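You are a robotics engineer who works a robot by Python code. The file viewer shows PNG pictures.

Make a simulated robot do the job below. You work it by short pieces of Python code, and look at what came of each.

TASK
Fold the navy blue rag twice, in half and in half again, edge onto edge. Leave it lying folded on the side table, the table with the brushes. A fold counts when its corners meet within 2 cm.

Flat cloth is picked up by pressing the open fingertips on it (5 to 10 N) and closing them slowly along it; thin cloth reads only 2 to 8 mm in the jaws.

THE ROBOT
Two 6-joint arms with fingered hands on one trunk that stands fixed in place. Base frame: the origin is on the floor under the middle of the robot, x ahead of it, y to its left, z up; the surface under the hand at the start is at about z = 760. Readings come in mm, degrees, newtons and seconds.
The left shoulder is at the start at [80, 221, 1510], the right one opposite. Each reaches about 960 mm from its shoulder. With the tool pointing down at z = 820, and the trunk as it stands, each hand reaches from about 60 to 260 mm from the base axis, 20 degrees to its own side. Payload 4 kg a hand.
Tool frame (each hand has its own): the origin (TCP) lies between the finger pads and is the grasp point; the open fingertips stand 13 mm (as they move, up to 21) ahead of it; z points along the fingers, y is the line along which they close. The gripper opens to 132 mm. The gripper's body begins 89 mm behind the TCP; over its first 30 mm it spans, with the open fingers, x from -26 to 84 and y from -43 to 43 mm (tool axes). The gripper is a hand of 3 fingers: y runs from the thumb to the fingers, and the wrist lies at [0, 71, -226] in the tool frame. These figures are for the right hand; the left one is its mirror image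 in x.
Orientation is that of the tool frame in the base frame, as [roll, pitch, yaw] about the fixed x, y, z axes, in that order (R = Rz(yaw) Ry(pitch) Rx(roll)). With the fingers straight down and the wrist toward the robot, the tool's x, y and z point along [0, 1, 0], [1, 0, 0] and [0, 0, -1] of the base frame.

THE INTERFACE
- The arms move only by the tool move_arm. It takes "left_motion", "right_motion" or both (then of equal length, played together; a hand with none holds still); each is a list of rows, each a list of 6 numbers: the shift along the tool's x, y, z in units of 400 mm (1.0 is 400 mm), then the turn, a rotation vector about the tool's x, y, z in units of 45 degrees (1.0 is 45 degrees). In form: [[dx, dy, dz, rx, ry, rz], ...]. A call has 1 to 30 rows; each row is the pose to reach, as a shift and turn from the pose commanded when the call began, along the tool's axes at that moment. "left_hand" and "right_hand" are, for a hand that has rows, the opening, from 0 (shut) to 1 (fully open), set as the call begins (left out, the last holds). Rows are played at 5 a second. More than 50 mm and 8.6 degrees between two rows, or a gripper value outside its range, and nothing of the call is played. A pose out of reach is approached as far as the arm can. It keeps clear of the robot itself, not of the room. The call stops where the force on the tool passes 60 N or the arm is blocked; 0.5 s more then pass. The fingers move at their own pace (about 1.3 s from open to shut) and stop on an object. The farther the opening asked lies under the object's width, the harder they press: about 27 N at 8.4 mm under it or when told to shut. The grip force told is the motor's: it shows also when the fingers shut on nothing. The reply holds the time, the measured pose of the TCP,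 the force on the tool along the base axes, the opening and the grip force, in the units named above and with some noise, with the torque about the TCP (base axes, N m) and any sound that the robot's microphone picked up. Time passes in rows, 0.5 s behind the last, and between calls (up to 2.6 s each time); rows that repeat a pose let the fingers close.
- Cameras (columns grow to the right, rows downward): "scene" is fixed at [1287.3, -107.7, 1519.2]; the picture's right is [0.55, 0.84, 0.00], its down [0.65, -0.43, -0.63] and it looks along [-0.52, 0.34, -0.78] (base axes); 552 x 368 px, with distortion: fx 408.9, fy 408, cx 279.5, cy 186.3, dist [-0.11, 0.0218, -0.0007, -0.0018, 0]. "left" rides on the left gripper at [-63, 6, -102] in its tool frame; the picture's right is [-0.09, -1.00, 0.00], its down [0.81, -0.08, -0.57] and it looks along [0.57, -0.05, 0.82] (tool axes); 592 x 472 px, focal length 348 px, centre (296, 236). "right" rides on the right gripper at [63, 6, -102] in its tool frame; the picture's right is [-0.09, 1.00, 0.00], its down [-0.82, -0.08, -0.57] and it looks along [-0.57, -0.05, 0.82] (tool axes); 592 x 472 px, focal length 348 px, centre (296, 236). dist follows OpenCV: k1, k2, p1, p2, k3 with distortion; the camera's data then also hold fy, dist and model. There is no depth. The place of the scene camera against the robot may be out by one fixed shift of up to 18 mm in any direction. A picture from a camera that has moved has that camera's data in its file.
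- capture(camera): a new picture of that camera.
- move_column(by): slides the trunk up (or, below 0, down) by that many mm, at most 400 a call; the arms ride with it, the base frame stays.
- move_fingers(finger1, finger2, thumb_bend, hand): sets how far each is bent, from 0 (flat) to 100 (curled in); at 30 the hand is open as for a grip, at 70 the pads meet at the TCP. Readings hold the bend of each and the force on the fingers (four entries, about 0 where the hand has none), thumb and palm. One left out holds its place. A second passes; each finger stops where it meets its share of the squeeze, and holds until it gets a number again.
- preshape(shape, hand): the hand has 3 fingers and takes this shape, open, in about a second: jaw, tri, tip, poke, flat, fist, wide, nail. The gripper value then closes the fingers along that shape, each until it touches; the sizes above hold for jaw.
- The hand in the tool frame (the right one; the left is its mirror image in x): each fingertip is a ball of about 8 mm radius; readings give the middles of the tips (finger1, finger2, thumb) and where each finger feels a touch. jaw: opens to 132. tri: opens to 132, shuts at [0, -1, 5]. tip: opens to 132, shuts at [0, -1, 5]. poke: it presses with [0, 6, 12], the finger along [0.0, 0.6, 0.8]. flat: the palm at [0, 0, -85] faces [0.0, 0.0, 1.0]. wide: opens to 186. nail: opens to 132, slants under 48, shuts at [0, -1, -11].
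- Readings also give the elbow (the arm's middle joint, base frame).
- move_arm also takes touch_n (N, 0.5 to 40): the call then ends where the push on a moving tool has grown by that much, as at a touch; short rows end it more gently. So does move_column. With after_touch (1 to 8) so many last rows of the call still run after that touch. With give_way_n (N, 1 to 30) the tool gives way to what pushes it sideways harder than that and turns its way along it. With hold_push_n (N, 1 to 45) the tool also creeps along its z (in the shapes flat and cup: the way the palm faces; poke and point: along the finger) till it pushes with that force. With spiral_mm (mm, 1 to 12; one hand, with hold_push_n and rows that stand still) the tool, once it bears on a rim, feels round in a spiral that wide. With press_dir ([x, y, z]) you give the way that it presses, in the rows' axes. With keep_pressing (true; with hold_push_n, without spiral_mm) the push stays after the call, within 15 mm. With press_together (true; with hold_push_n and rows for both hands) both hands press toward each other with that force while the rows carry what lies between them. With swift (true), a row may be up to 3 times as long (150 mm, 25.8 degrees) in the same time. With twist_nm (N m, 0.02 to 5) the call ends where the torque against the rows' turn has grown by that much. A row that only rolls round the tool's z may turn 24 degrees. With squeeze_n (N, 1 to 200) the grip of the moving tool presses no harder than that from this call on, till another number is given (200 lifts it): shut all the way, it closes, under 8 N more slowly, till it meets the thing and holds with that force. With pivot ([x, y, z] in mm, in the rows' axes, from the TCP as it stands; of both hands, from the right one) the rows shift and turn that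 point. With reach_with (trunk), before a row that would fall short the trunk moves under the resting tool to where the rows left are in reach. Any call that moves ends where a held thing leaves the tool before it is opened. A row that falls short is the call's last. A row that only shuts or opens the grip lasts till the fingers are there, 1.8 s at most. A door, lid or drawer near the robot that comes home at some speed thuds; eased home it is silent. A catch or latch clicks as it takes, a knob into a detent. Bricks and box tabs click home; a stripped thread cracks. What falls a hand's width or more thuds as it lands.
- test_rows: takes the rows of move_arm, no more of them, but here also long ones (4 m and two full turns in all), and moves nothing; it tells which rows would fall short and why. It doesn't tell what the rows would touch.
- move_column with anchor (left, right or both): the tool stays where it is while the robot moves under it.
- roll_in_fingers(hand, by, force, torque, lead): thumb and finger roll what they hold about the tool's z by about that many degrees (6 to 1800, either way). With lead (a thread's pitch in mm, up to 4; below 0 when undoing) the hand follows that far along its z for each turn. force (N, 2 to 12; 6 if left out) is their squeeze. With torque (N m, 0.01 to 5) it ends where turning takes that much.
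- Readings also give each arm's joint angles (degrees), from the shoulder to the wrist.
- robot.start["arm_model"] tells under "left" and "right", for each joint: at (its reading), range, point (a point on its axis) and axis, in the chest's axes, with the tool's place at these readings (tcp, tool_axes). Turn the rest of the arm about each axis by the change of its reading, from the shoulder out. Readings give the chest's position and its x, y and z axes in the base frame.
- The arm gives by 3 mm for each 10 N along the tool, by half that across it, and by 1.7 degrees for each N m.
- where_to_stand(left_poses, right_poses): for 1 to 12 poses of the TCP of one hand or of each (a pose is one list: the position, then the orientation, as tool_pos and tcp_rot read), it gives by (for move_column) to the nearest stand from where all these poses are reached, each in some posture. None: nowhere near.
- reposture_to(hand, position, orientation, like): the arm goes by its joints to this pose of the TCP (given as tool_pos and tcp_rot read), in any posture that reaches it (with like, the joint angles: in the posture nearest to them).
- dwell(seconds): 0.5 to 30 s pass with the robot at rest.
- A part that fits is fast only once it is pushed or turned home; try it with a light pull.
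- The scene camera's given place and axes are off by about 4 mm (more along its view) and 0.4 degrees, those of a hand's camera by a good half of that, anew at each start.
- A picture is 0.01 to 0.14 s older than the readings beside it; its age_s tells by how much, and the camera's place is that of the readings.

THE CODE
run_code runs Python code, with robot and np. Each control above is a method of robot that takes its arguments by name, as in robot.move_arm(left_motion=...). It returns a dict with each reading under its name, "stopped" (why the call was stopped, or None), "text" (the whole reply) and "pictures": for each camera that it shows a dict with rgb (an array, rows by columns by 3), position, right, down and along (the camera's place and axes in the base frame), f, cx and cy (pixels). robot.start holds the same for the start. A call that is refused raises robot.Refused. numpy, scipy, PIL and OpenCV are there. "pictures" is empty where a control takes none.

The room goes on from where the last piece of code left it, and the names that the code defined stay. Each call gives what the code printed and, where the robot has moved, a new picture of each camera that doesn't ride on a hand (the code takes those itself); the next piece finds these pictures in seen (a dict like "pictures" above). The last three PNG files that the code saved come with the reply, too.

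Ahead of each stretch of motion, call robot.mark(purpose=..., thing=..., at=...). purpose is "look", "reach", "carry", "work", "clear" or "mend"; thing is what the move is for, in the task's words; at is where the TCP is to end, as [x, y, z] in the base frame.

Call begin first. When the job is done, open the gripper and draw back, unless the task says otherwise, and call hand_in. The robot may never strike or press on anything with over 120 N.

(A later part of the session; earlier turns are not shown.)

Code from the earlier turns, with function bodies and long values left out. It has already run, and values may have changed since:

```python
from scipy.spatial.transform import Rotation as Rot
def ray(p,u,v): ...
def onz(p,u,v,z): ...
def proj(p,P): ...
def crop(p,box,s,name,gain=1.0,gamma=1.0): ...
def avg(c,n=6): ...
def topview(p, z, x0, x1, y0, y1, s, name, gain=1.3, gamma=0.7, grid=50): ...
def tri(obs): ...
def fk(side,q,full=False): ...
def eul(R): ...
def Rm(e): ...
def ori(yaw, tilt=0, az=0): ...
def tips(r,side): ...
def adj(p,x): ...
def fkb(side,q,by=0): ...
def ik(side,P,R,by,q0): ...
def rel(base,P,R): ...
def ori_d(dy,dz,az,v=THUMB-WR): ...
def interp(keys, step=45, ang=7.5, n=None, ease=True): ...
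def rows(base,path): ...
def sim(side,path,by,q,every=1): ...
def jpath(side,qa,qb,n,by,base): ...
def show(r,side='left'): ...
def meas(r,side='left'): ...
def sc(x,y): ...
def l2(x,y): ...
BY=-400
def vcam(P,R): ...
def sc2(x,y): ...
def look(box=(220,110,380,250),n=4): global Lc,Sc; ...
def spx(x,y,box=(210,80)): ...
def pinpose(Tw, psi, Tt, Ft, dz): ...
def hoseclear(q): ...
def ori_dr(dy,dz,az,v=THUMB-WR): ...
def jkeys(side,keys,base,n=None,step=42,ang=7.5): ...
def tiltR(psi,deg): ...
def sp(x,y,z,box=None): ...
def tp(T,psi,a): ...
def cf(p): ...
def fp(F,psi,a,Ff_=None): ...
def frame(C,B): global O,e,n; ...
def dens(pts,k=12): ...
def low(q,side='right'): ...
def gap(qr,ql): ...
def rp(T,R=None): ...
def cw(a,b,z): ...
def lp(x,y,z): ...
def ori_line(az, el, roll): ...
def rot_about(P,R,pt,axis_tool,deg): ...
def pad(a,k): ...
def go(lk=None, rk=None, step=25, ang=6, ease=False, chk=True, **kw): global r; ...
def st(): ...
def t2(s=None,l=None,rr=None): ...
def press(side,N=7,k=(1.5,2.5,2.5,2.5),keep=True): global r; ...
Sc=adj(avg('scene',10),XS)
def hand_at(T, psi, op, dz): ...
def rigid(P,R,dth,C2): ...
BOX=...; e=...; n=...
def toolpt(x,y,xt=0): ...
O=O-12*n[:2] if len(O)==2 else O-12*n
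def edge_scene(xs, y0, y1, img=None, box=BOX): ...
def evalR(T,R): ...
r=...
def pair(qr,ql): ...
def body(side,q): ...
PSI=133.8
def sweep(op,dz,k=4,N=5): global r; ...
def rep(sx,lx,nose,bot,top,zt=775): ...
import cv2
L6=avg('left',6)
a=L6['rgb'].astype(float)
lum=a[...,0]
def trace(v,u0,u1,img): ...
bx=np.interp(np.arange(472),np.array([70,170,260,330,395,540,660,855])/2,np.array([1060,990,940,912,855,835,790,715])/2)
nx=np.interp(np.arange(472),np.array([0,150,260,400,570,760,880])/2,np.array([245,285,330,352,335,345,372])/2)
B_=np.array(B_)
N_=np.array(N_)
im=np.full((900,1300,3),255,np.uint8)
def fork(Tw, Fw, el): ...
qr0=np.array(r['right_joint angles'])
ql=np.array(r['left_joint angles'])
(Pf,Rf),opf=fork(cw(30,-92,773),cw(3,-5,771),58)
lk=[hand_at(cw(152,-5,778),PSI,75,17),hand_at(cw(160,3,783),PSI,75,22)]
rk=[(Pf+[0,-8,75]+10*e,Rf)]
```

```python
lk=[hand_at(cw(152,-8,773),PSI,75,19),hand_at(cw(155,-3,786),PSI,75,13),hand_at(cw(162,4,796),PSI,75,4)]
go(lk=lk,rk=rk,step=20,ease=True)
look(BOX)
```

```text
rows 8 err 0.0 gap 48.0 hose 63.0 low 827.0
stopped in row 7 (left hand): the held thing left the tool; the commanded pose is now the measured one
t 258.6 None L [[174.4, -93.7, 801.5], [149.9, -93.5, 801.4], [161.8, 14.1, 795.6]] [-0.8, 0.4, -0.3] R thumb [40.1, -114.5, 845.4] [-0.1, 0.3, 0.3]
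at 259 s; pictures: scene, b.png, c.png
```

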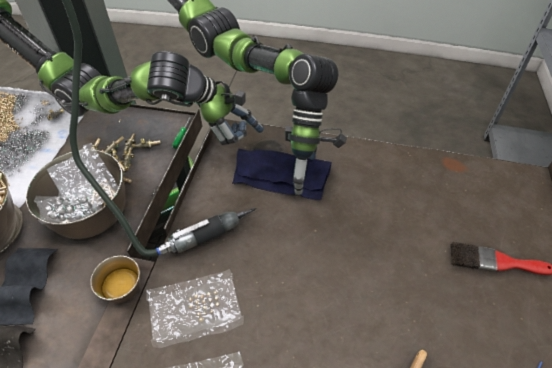

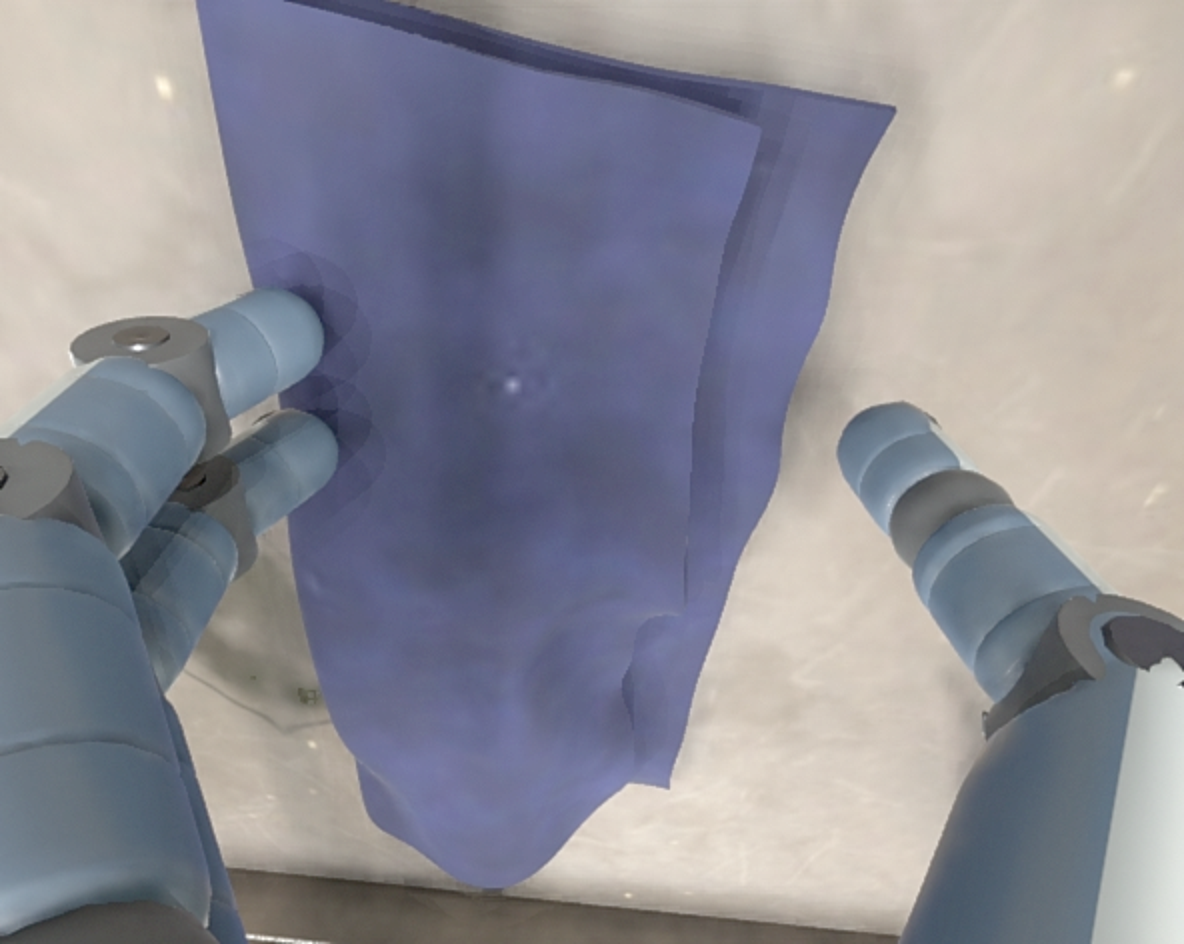

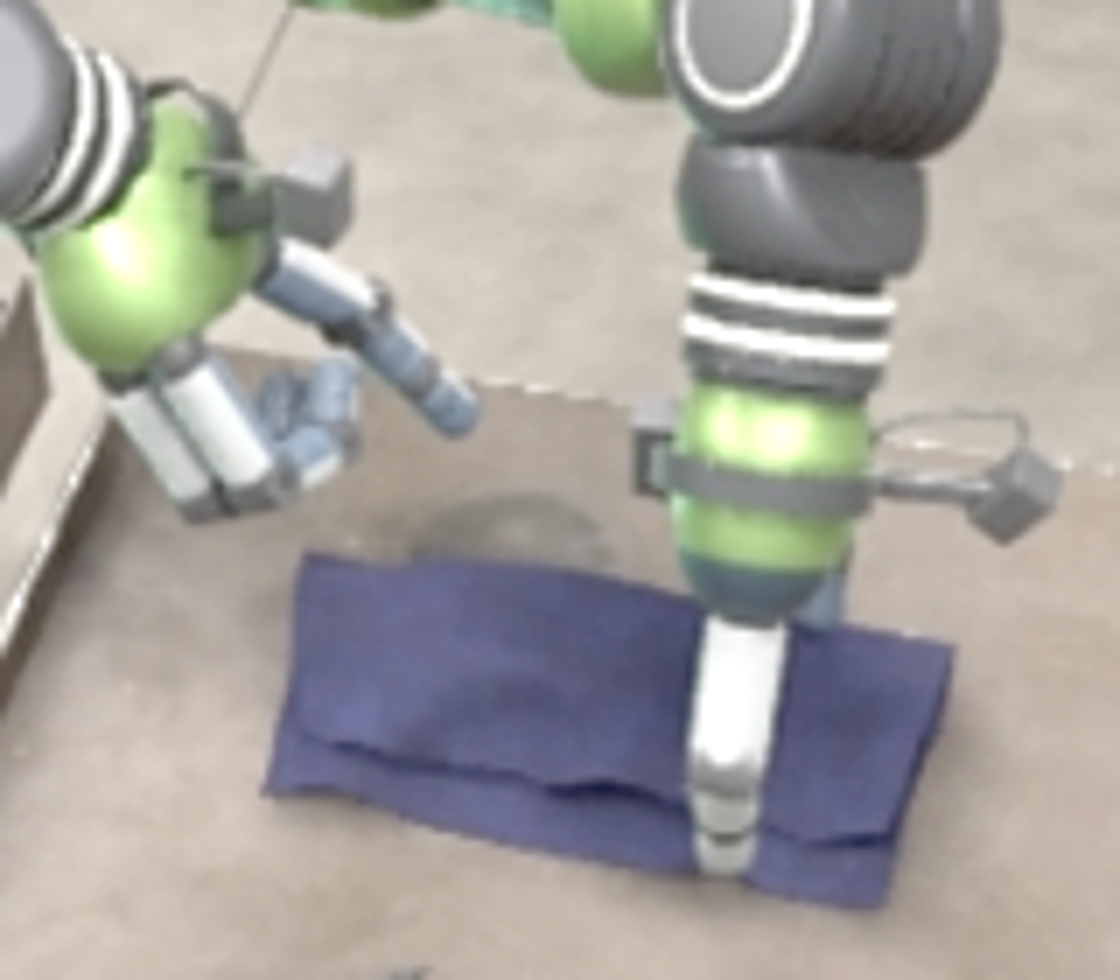

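```python
Cn=sp(263,795,764); Bn=sp(882,908,764); print(lp(670,788,764),lp(895,107,764)); frame(Cn,Bn); PSI=133.5
rep((750,722),(512,385),[(197,0),(250,270),(300,600),(345,740),(368,815)],[(895,107),(845,220),(825,310),(782,420),(770,500),(720,620),(670,788)],[(762,128),(725,250),(697,390),(688,520),(685,610),(640,630),(625,690)])
print('A',t2((893,832),(762,128)))
for z in (768,775,782): print(z,[cf(sp(*p,z)).tolist() for p in [(298,735),(345,742),(420,768),(520,772),(550,790),(610,782),(690,800),(790,835),(825,838)]])
for z in (768,775,782): print('NR',cf(sp(303,553,z)),'NL',cf(sp(955,647,z)))
Rc=avg('right',2); crop(Rc,(0,0,592,472),2,'a.png',1.25,0.62)
```

```text
[ -3.   -1.6 764. ] [212.3   5.1 764. ]
axis 43.9 C [722.4 149.8 764. ] B [876.3 297.7 764. ] [213.4   0.  764. ]
speck ([156.5, -58.8, 777.7], 0.6)
nose [[216.9, -110.7, 776.0], [173.7, -110.6, 776.0], [84.0, -114.4, 776.0], [22.7, -109.3, 776.0], [-20.7, -106.1, 776.0]]
bot [[211.7, 5.2, 764.0], [192.0, 2.2, 764.0], [173.9, 3.4, 764.0], [147.2, 1.1, 764.0], [124.5, 3.6, 764.0], [81.3, -0.4, 764.0], [-3.6, -1.6, 764.0]]
top [[207.5, -18.9, 775.0], [187.0, -21.0, 775.0], [158.0, -21.1, 775.0], [124.0, -17.2, 775.0], [94.7, -13.1, 775.0], [85.6, -23.6, 775.0], [60.5, -24.7, 775.0]]
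A ([210.4, -19.7, 780.5], 2.2)
768 [[5.2, -25.4, 768.0], [21.8, -26.0, 768.0], [50.0, -20.6, 768.0], [83.7, -26.6, 768.0], [95.5, -21.1, 768.0], [114.6, -29.3, 768.0], [142.7, -27.7, 768.0], [178.5, -20.3, 768.0], [190.1, -21.7, 768.0]]
775 [[7.5, -19.7, 775.0], [24.0, -20.4, 775.0], [51.8, -15.0, 775.0], [85.2, -20.9, 775.0], [96.9, -15.6, 775.0], [115.8, -23.5, 775.0], [143.6, -22.0, 775.0], [179.1, -14.7, 775.0], [190.6, -16.1, 775.0]]
782 [[9.7, -14.1, 782.0], [26.0, -14.7, 782.0], [53.6, -9.3, 782.0], [86.8, -15.2, 782.0], [98.3, -9.9, 782.0], [117.0, -17.8, 782.0], [144.6, -16.2, 782.0], [179.7, -9.2, 782.0], [191.2, -10.4, 782.0]]
NR [ -18.2 -109.9  768. ] NL [ 220.1 -118.   768. ]
NR [ -15.8 -103.5  775. ] NL [ 220.4 -111.5  775. ]
NR [-13.3 -97.  782. ] NL [ 220.6 -105.   782. ]
at 259 s; pictures: a.png
```

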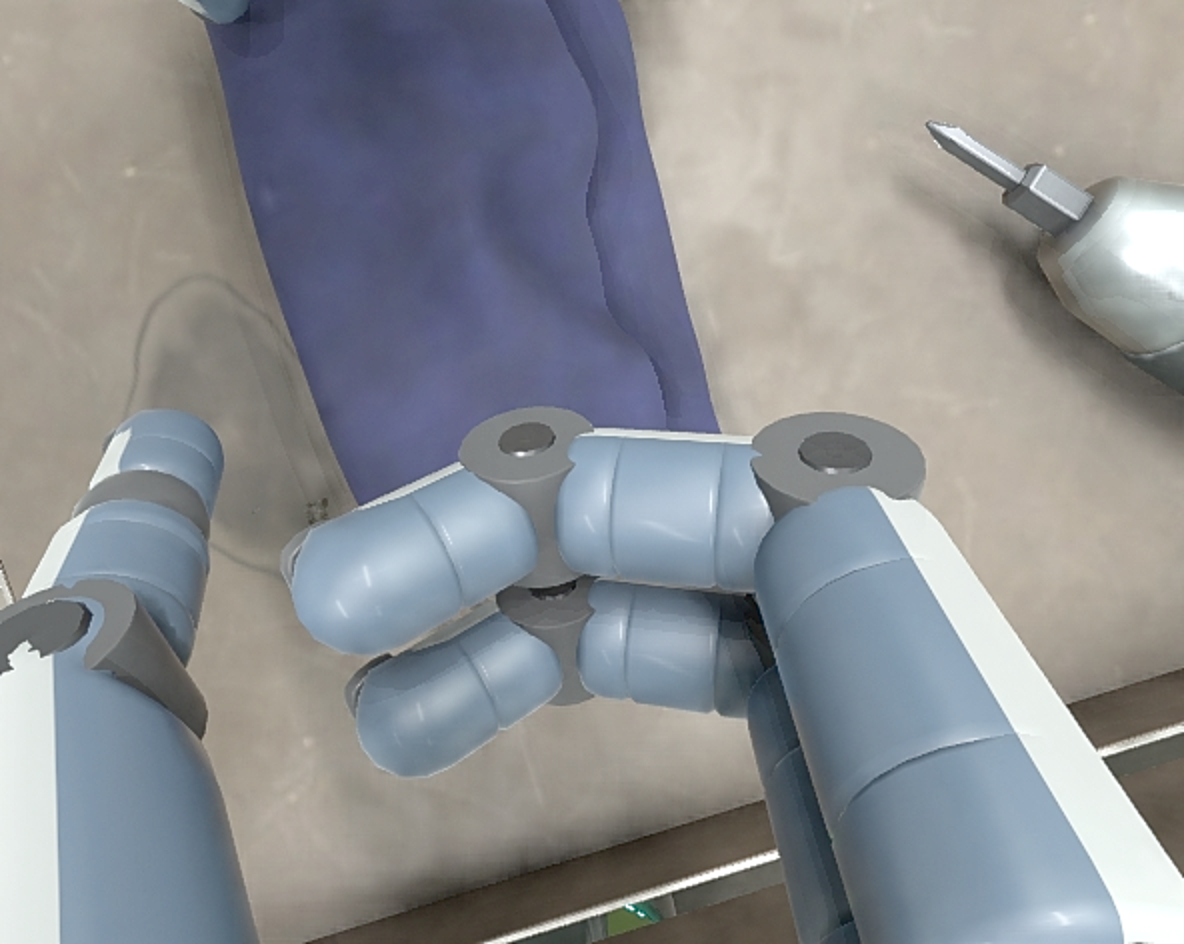

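```python
(Pf,Rf),opf=fork(cw(22,-93,773),cw(2,-6,771),58); print(opf)
LH=22
lk=[hand_at(cw(162,-2,798),PSI,25,3),hand_at(cw(162,-7,782),PSI,25,1),hand_at(cw(162,-8,776.5),PSI,25,-0.5)]
rk=[(Pf+[0,0,45]-3*n,Rf),(Pf+[0,0,25]-3*n,Rf),(Pf+[0,0,14]-3*n,Rf)]
robot.mark(purpose="reach",thing="navy blue rag",at=[float(v) for v in lk[-1][0]])
go(lk=lk,rk=rk,step=9,ease=True,left_hand=26/132,right_hand=(opf+1)/132)
print([cf(t).tolist() for t in tips(r,'right')])
look(BOX); Rc=avg('right',2); crop(Rc,(0,0,592,472),2,'a.png',1.25,0.62)
```

```text
71.48163651289457
rows 10 err 0.0 gap 50.0 hose 65.0 low 828.0
t 261.1 None L [[173.0, -52.7, 777.4], [149.2, -52.2, 777.9], [161.0, -9.2, 777.0]] [0.6, -0.3, -0.4] R thumb [22.3, -95.0, 786.3] [-0.6, 0.0, -0.4]
[[22.3, -7.0, 797.6], [2.3, -8.3, 785.4], [22.3, -95.0, 786.3]]
at 261 s; pictures: scene, b.png, c.png, a.png
```

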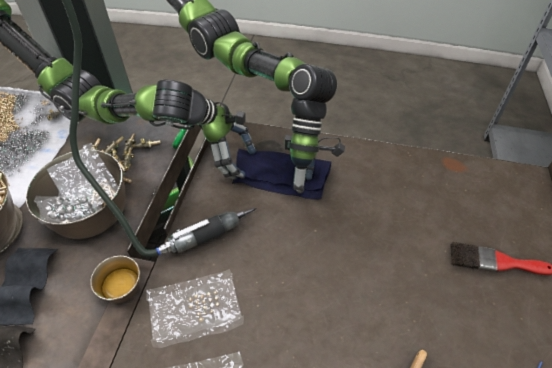

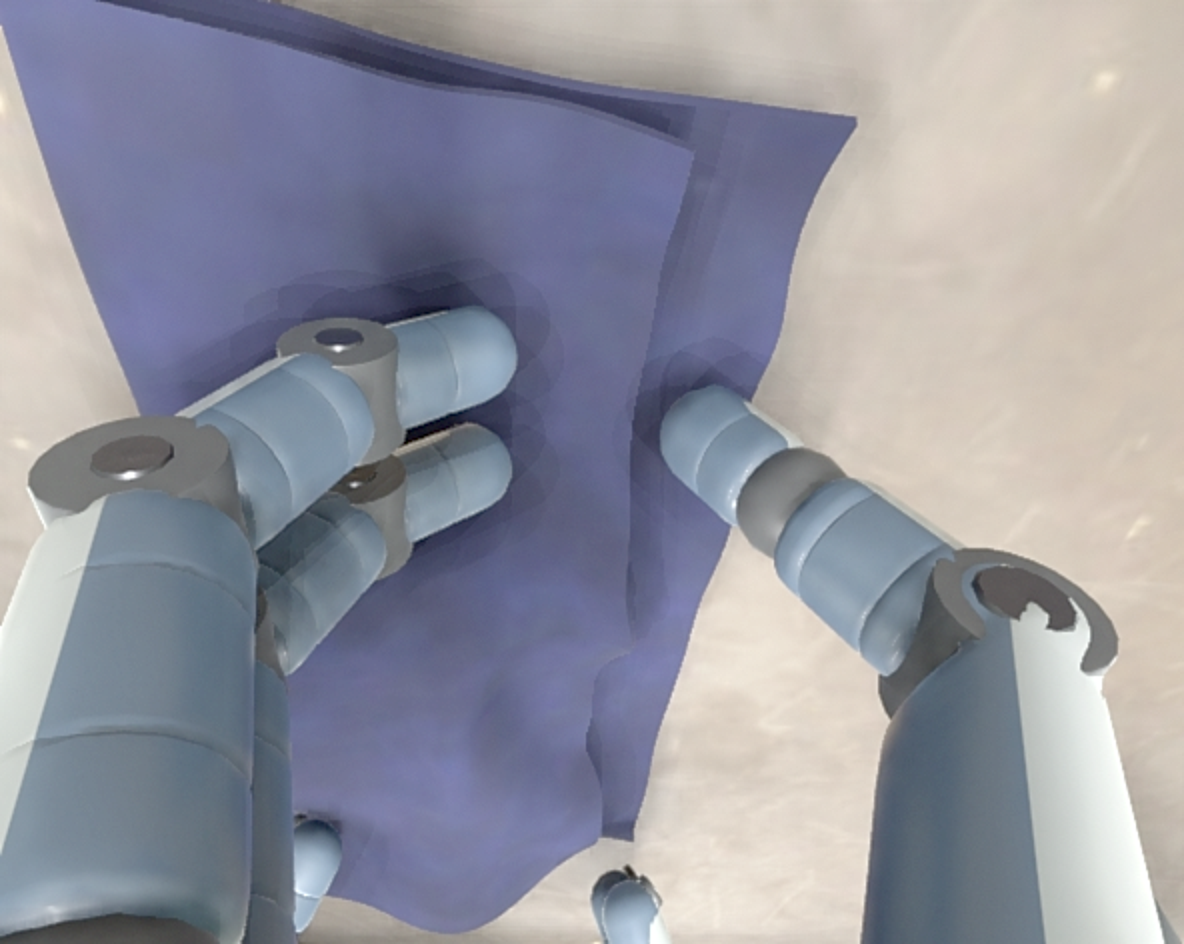

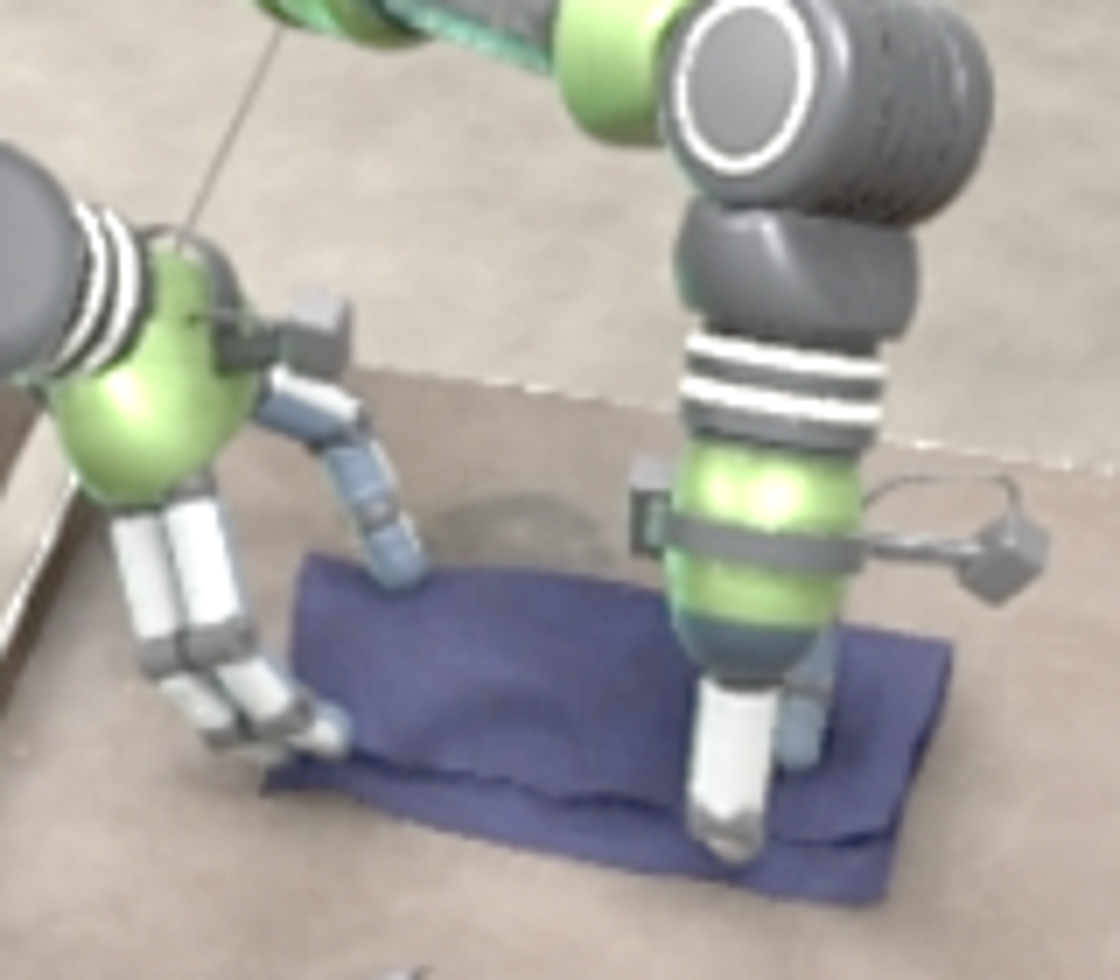

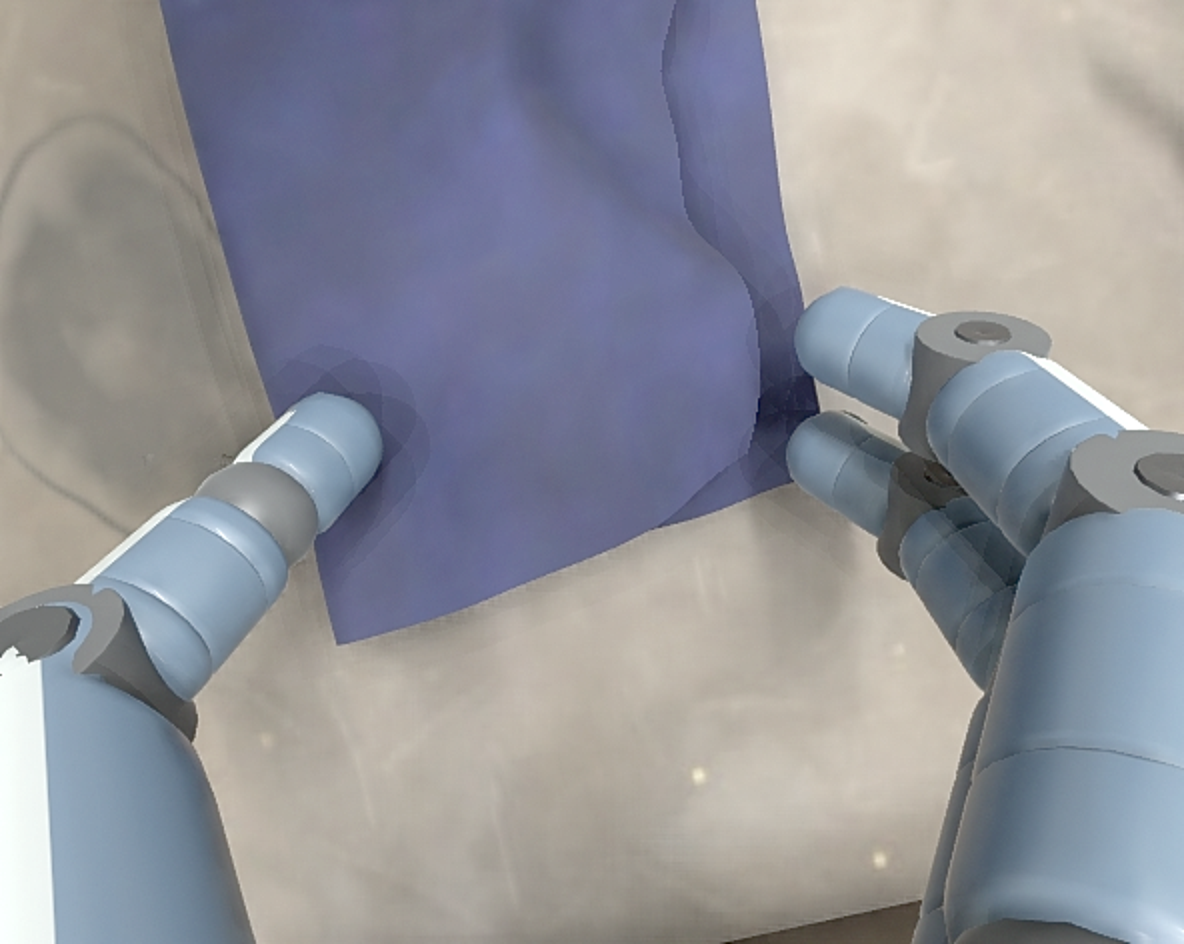

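```python
P,R=meas(r,'right')
robot.mark(purpose="work",thing="navy blue rag",at=[float(v) for v in P+3*n+[0,0,-14]])
path=[(P+1*n+[0,0,-5],R),(P+2*n+0.5*e+[0,0,-9],R),(P+2.5*n+1*e+[0,0,-11],R)]+[(P+2.5*n+1*e+[0,0,-11],R)]*3
r=robot.move_arm(right_motion=rows((P,R),path),hold_push_n=8,press_dir=(R.T@np.array([0,0,-1.])).tolist(),keep_pressing=True); st()
print([cf(t).tolist() for t in tips(r,'right')],r['right_finger forces'])
look(BOX); Rc=avg('right',2); crop(Rc,(0,0,592,472),2,'a.png',1.25,0.62)
```

```text
t 262.9 None L [[173.9, -52.4, 778.4], [150.1, -51.9, 778.9], [161.8, -8.9, 778.1]] [0.3, 0.2, 0.6] R thumb [24.5, -93.4, 772.4] [0.8, -1.1, 9.1]
[[24.7, -5.3, 783.0], [4.7, -6.6, 770.7], [24.5, -93.4, 772.4]] [0.0, 0.1, 0.0, 0.1, 0.0, 0.1]
at 263 s; pictures: scene, b.png, c.png, a.png
```

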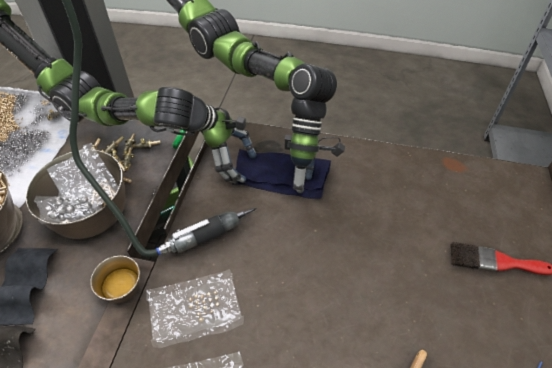

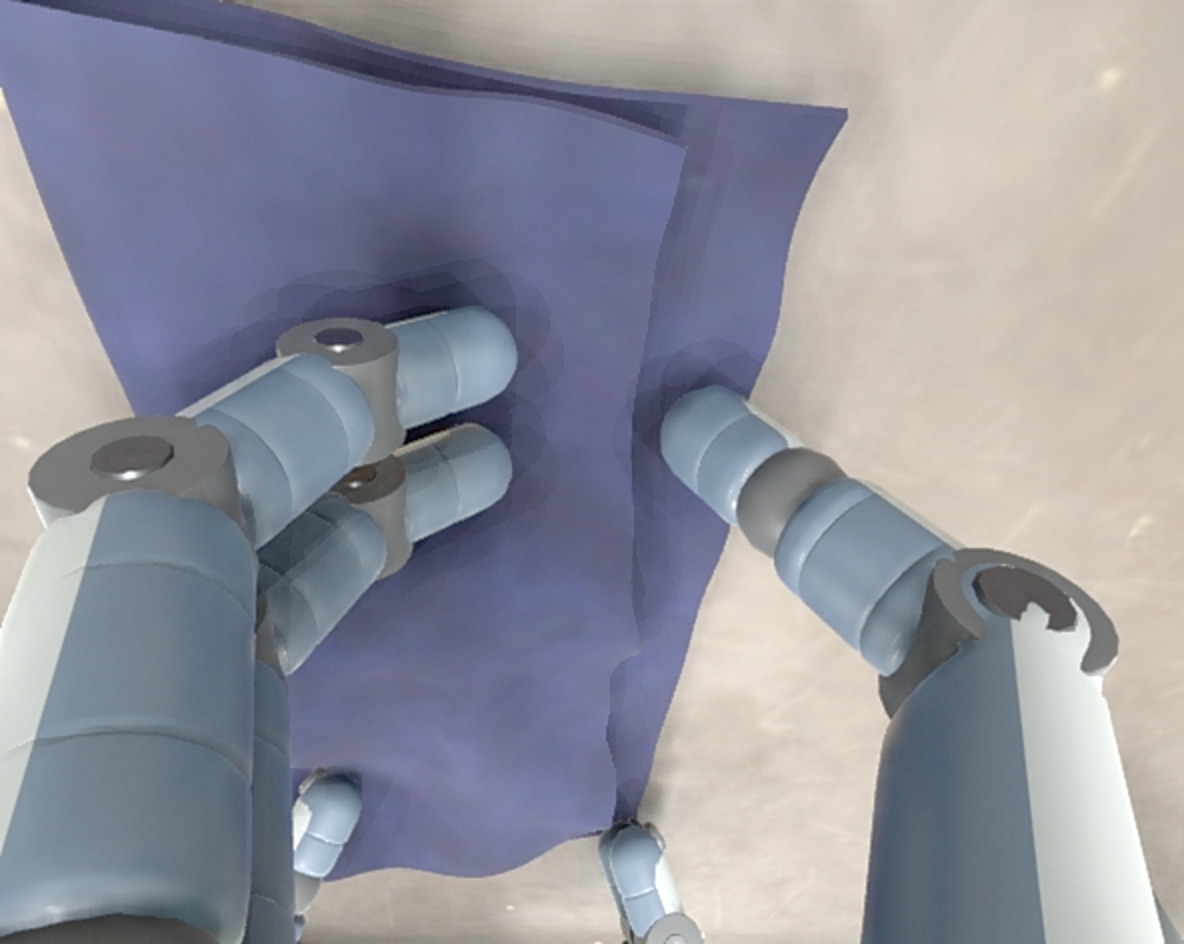

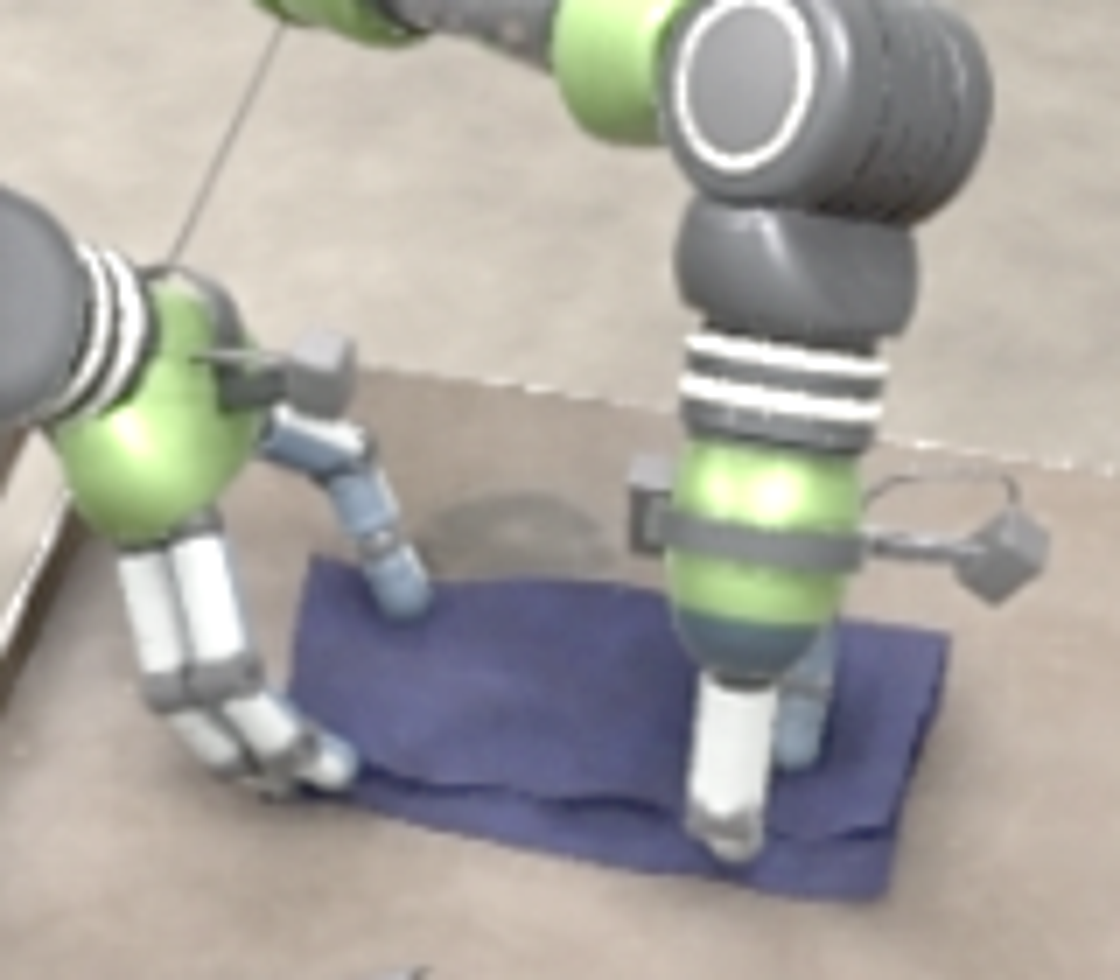

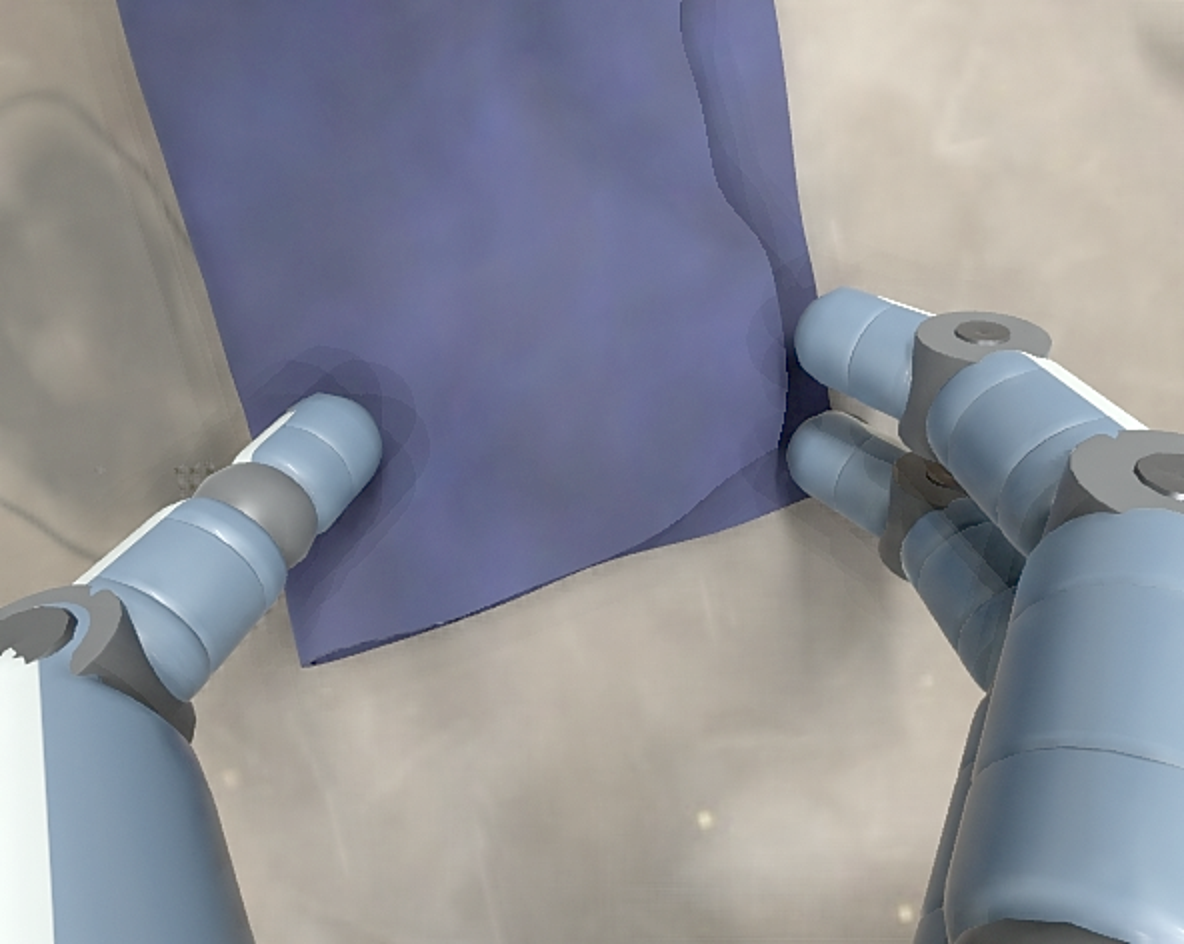

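```python
P,R=meas(r,'left')
robot.mark(purpose="reach",thing="navy blue rag",at=[float(v) for v in P+[0,0,-4]])
r=robot.move_arm(left_motion=rows((P,R),[(P+[0,0,-2.5],R),(P+[0,0,-4.0],R)])); st()
P,R=meas(r,'left')
r=robot.move_arm(left_motion=rows((P,R),[(P+1*n,R),(P+2*n,R)]+[(P+3*n,R)]*4),left_hand=0,squeeze_n=7); st(); print(r['left_grip_width'])
look(BOX)
```

```text
t 264.0 None L [[173.3, -51.8, 773.4], [149.5, -51.3, 773.9], [161.2, -8.2, 773.1]] [-1.1, -0.3, 1.2] R thumb [24.7, -93.2, 772.4] [-1.3, -0.8, 7.6]
t 265.8 None L [[174.0, -34.0, 773.3], [149.1, -34.4, 773.1], [160.8, -20.5, 775.1]] [-0.6, 1.0, 3.9] R thumb [24.8, -94.6, 772.8] [-0.8, -1.2, 8.2]
0.0
at 266 s; pictures: scene, b.png, c.png
```

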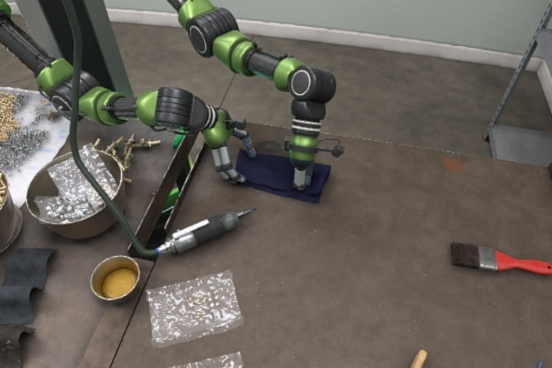

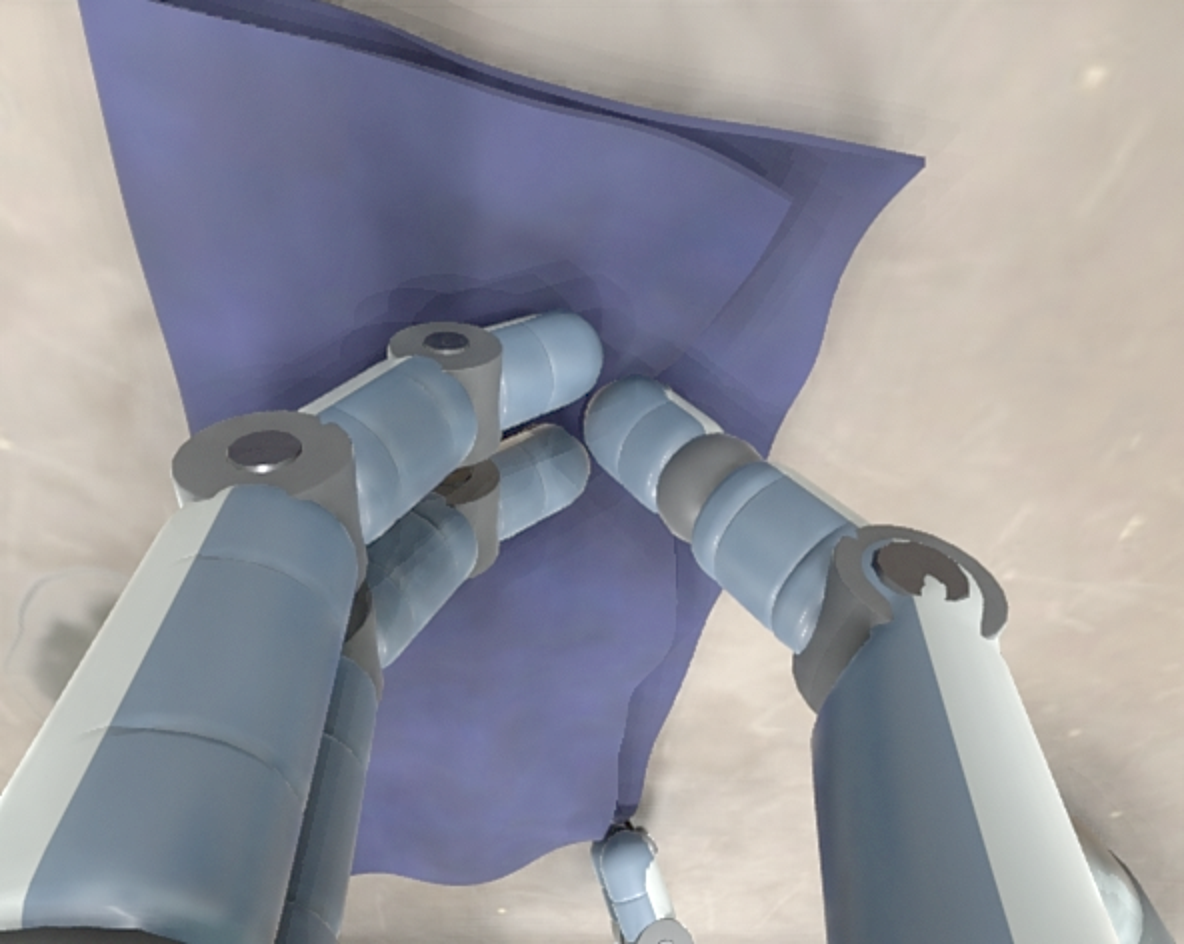

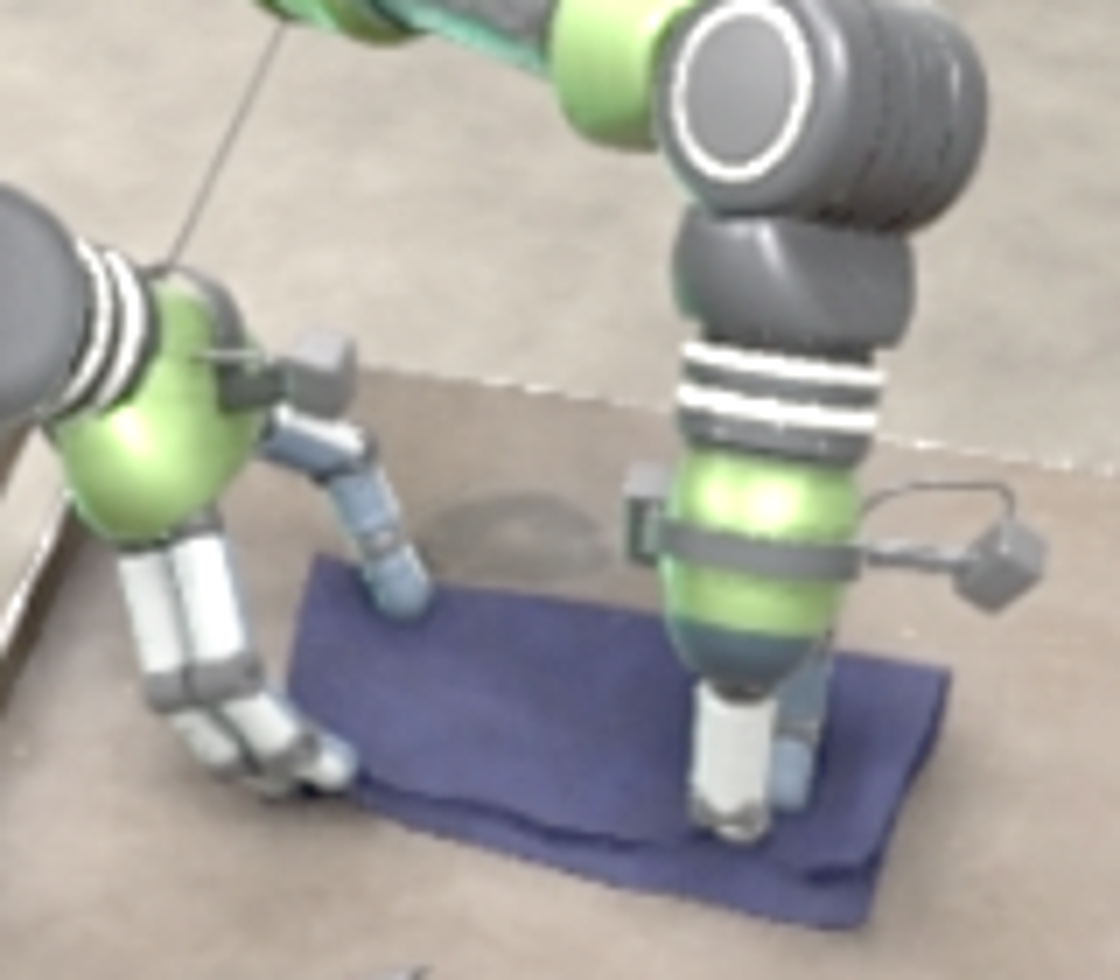

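```python
P,R=meas(r,'left')
robot.mark(purpose="work",thing="navy blue rag",at=[float(v) for v in P+[0,0,17]])
path=[(P,R),(P,R),(P+[0,0,4],R),(P+[0,0,11],R),(P+[0,0,17],R)]
r=robot.move_arm(left_motion=rows((P,R),path),left_hand=0,squeeze_n=25); LH=8
st(); print(r['left_grip_width'],r['left_finger forces'])
look(BOX)
```

```text
t 267.3 None L [[171.3, -30.2, 789.9], [146.3, -29.8, 789.8], [159.8, -30.1, 791.4]] [0.8, 0.0, 0.1] R thumb [25.1, -93.5, 772.2] [-1.4, -0.9, 8.4]
0.0 [0.1, 0.1, 0.1, 0.1, 0.1, 0.0]
at 269 s; pictures: scene, b.png, c.png
```

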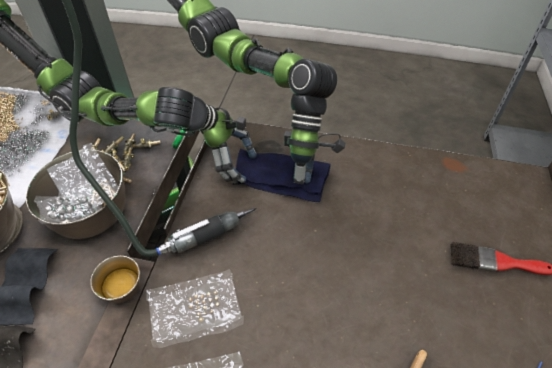

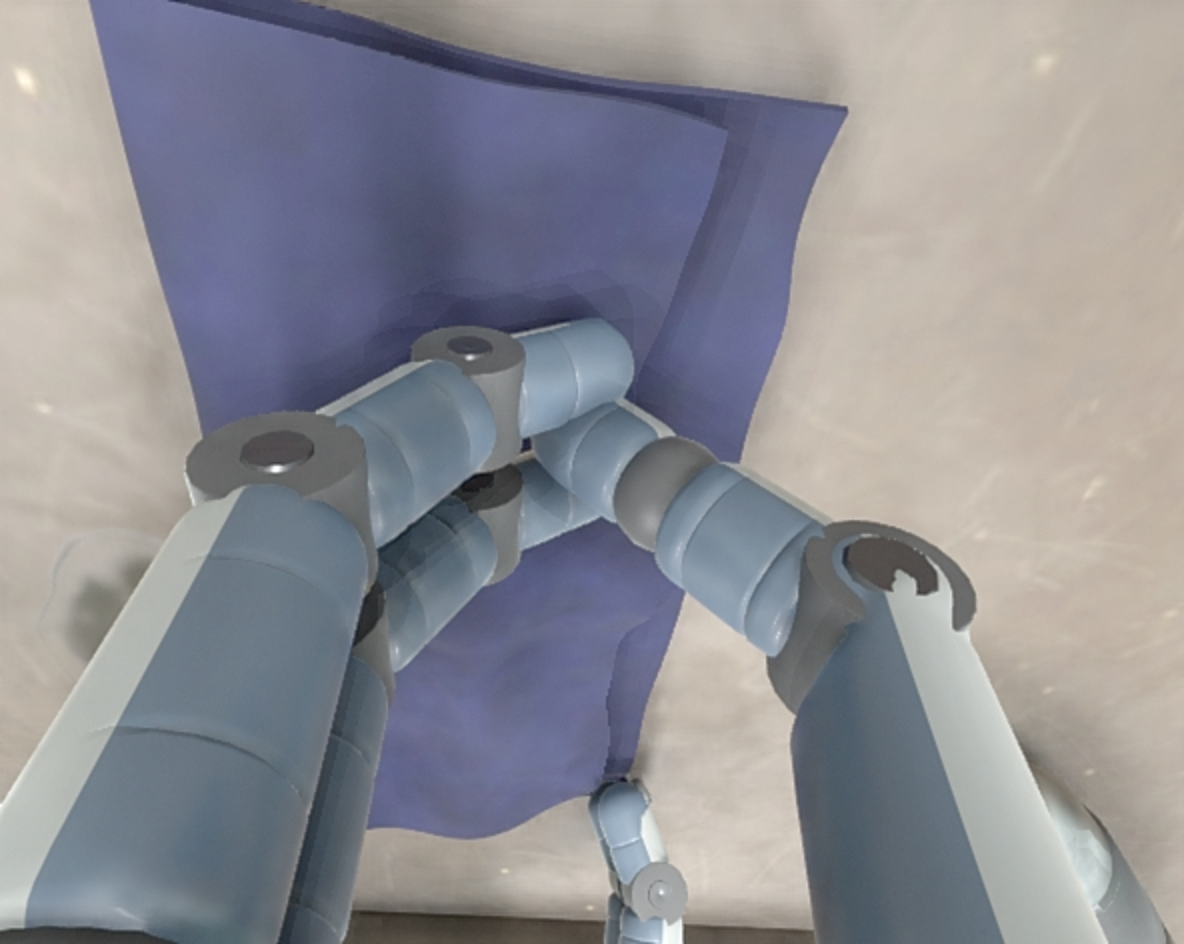

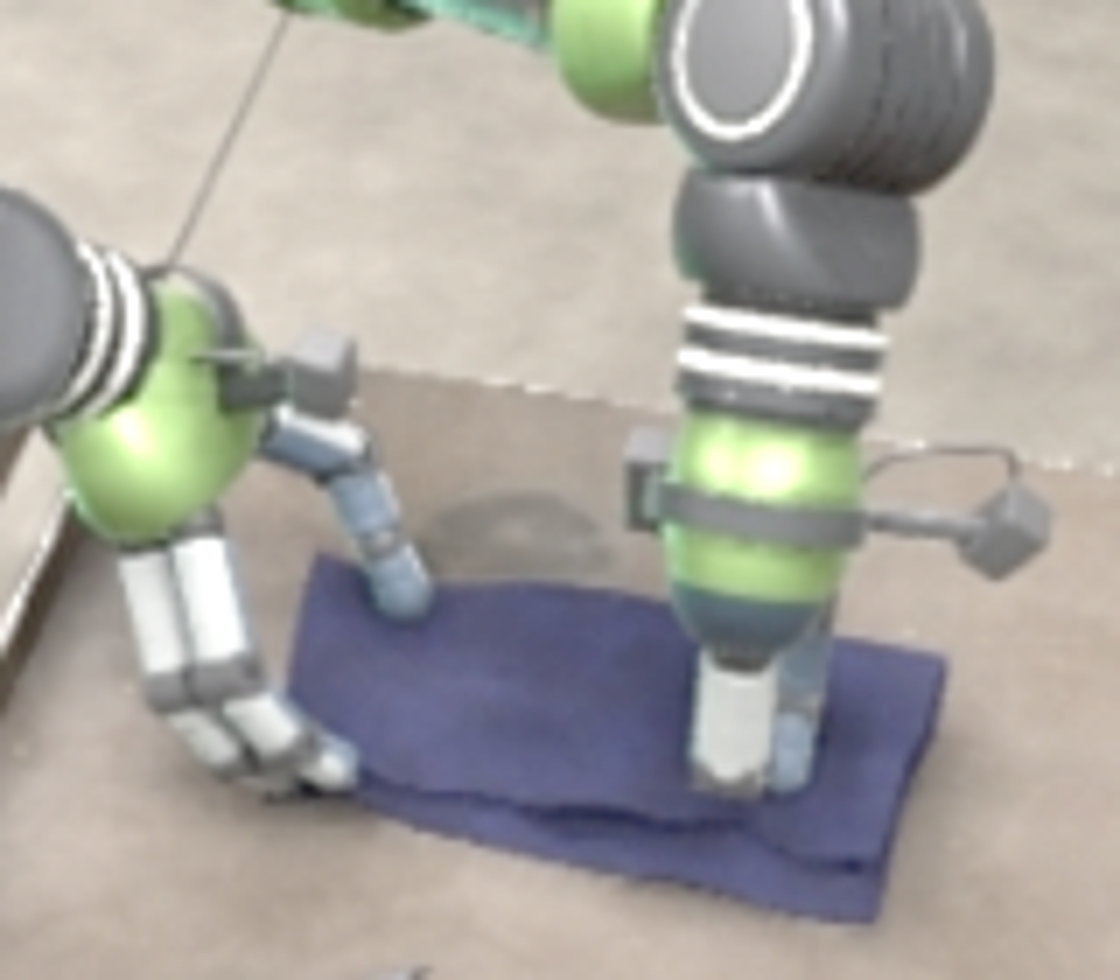

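```python
Rc=avg('right',3); crop(Rc,(0,0,592,472),2,'a.png',1.25,0.62)
crop(Sc,(255,172,330,208),14,'b.png',2.0,0.62)
print([ (p,[lp(*p,z).tolist() for z in (772,782)]) for p in [(727,130),(690,250),(650,350),(668,600),(625,635),(610,700)]])
for p in [(520,806),(560,808),(600,812),(650,820),(700,822),(740,822),(790,848),(850,860)]: print(p,[cf(sp(*p,z)).tolist() for z in (772,782)])
print([lp(*p,764).tolist() for p in [(848,108),(800,230),(785,320),(742,460),(685,600),(650,710)]])
```

```text
[((727, 130), [[205.2, -8.7, 772.0], [206.6, -10.5, 782.0]]), ((690, 250), [[185.5, -11.4, 772.0], [188.4, -13.0, 782.0]]), ((650, 350), [[165.6, -16.0, 772.0], [170.2, -17.1, 782.0]]), ((668, 600), [[98.7, -2.4, 772.0], [108.6, -4.7, 782.0]]), ((625, 635), [[85.0, -11.7, 772.0], [96.0, -13.2, 782.0]]), ((610, 700), [[58.1, -12.9, 772.0], [71.2, -14.3, 782.0]])]
(520, 806) [[88.2, -8.9, 772.0], [90.2, -0.9, 782.0]]
(560, 808) [[101.5, -11.1, 772.0], [103.3, -3.2, 782.0]]
(600, 812) [[114.9, -12.5, 772.0], [116.6, -4.4, 782.0]]
(650, 820) [[131.9, -12.9, 772.0], [133.4, -4.9, 782.0]]
(700, 822) [[148.4, -15.8, 772.0], [149.7, -7.9, 782.0]]
(740, 822) [[161.5, -18.8, 772.0], [162.6, -10.9, 782.0]]
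(790, 848) [[179.8, -11.6, 772.0], [180.7, -3.7, 782.0]]
(850, 860) [[200.2, -11.2, 772.0], [200.7, -3.2, 782.0]]
[[209.3, 12.5, 764.0], [188.6, 9.6, 764.0], [171.0, 11.1, 764.0], [136.8, 9.6, 764.0], [91.3, 3.9, 764.0], [44.0, 0.9, 764.0]]
at 271 s; pictures: a.png, b.png
```

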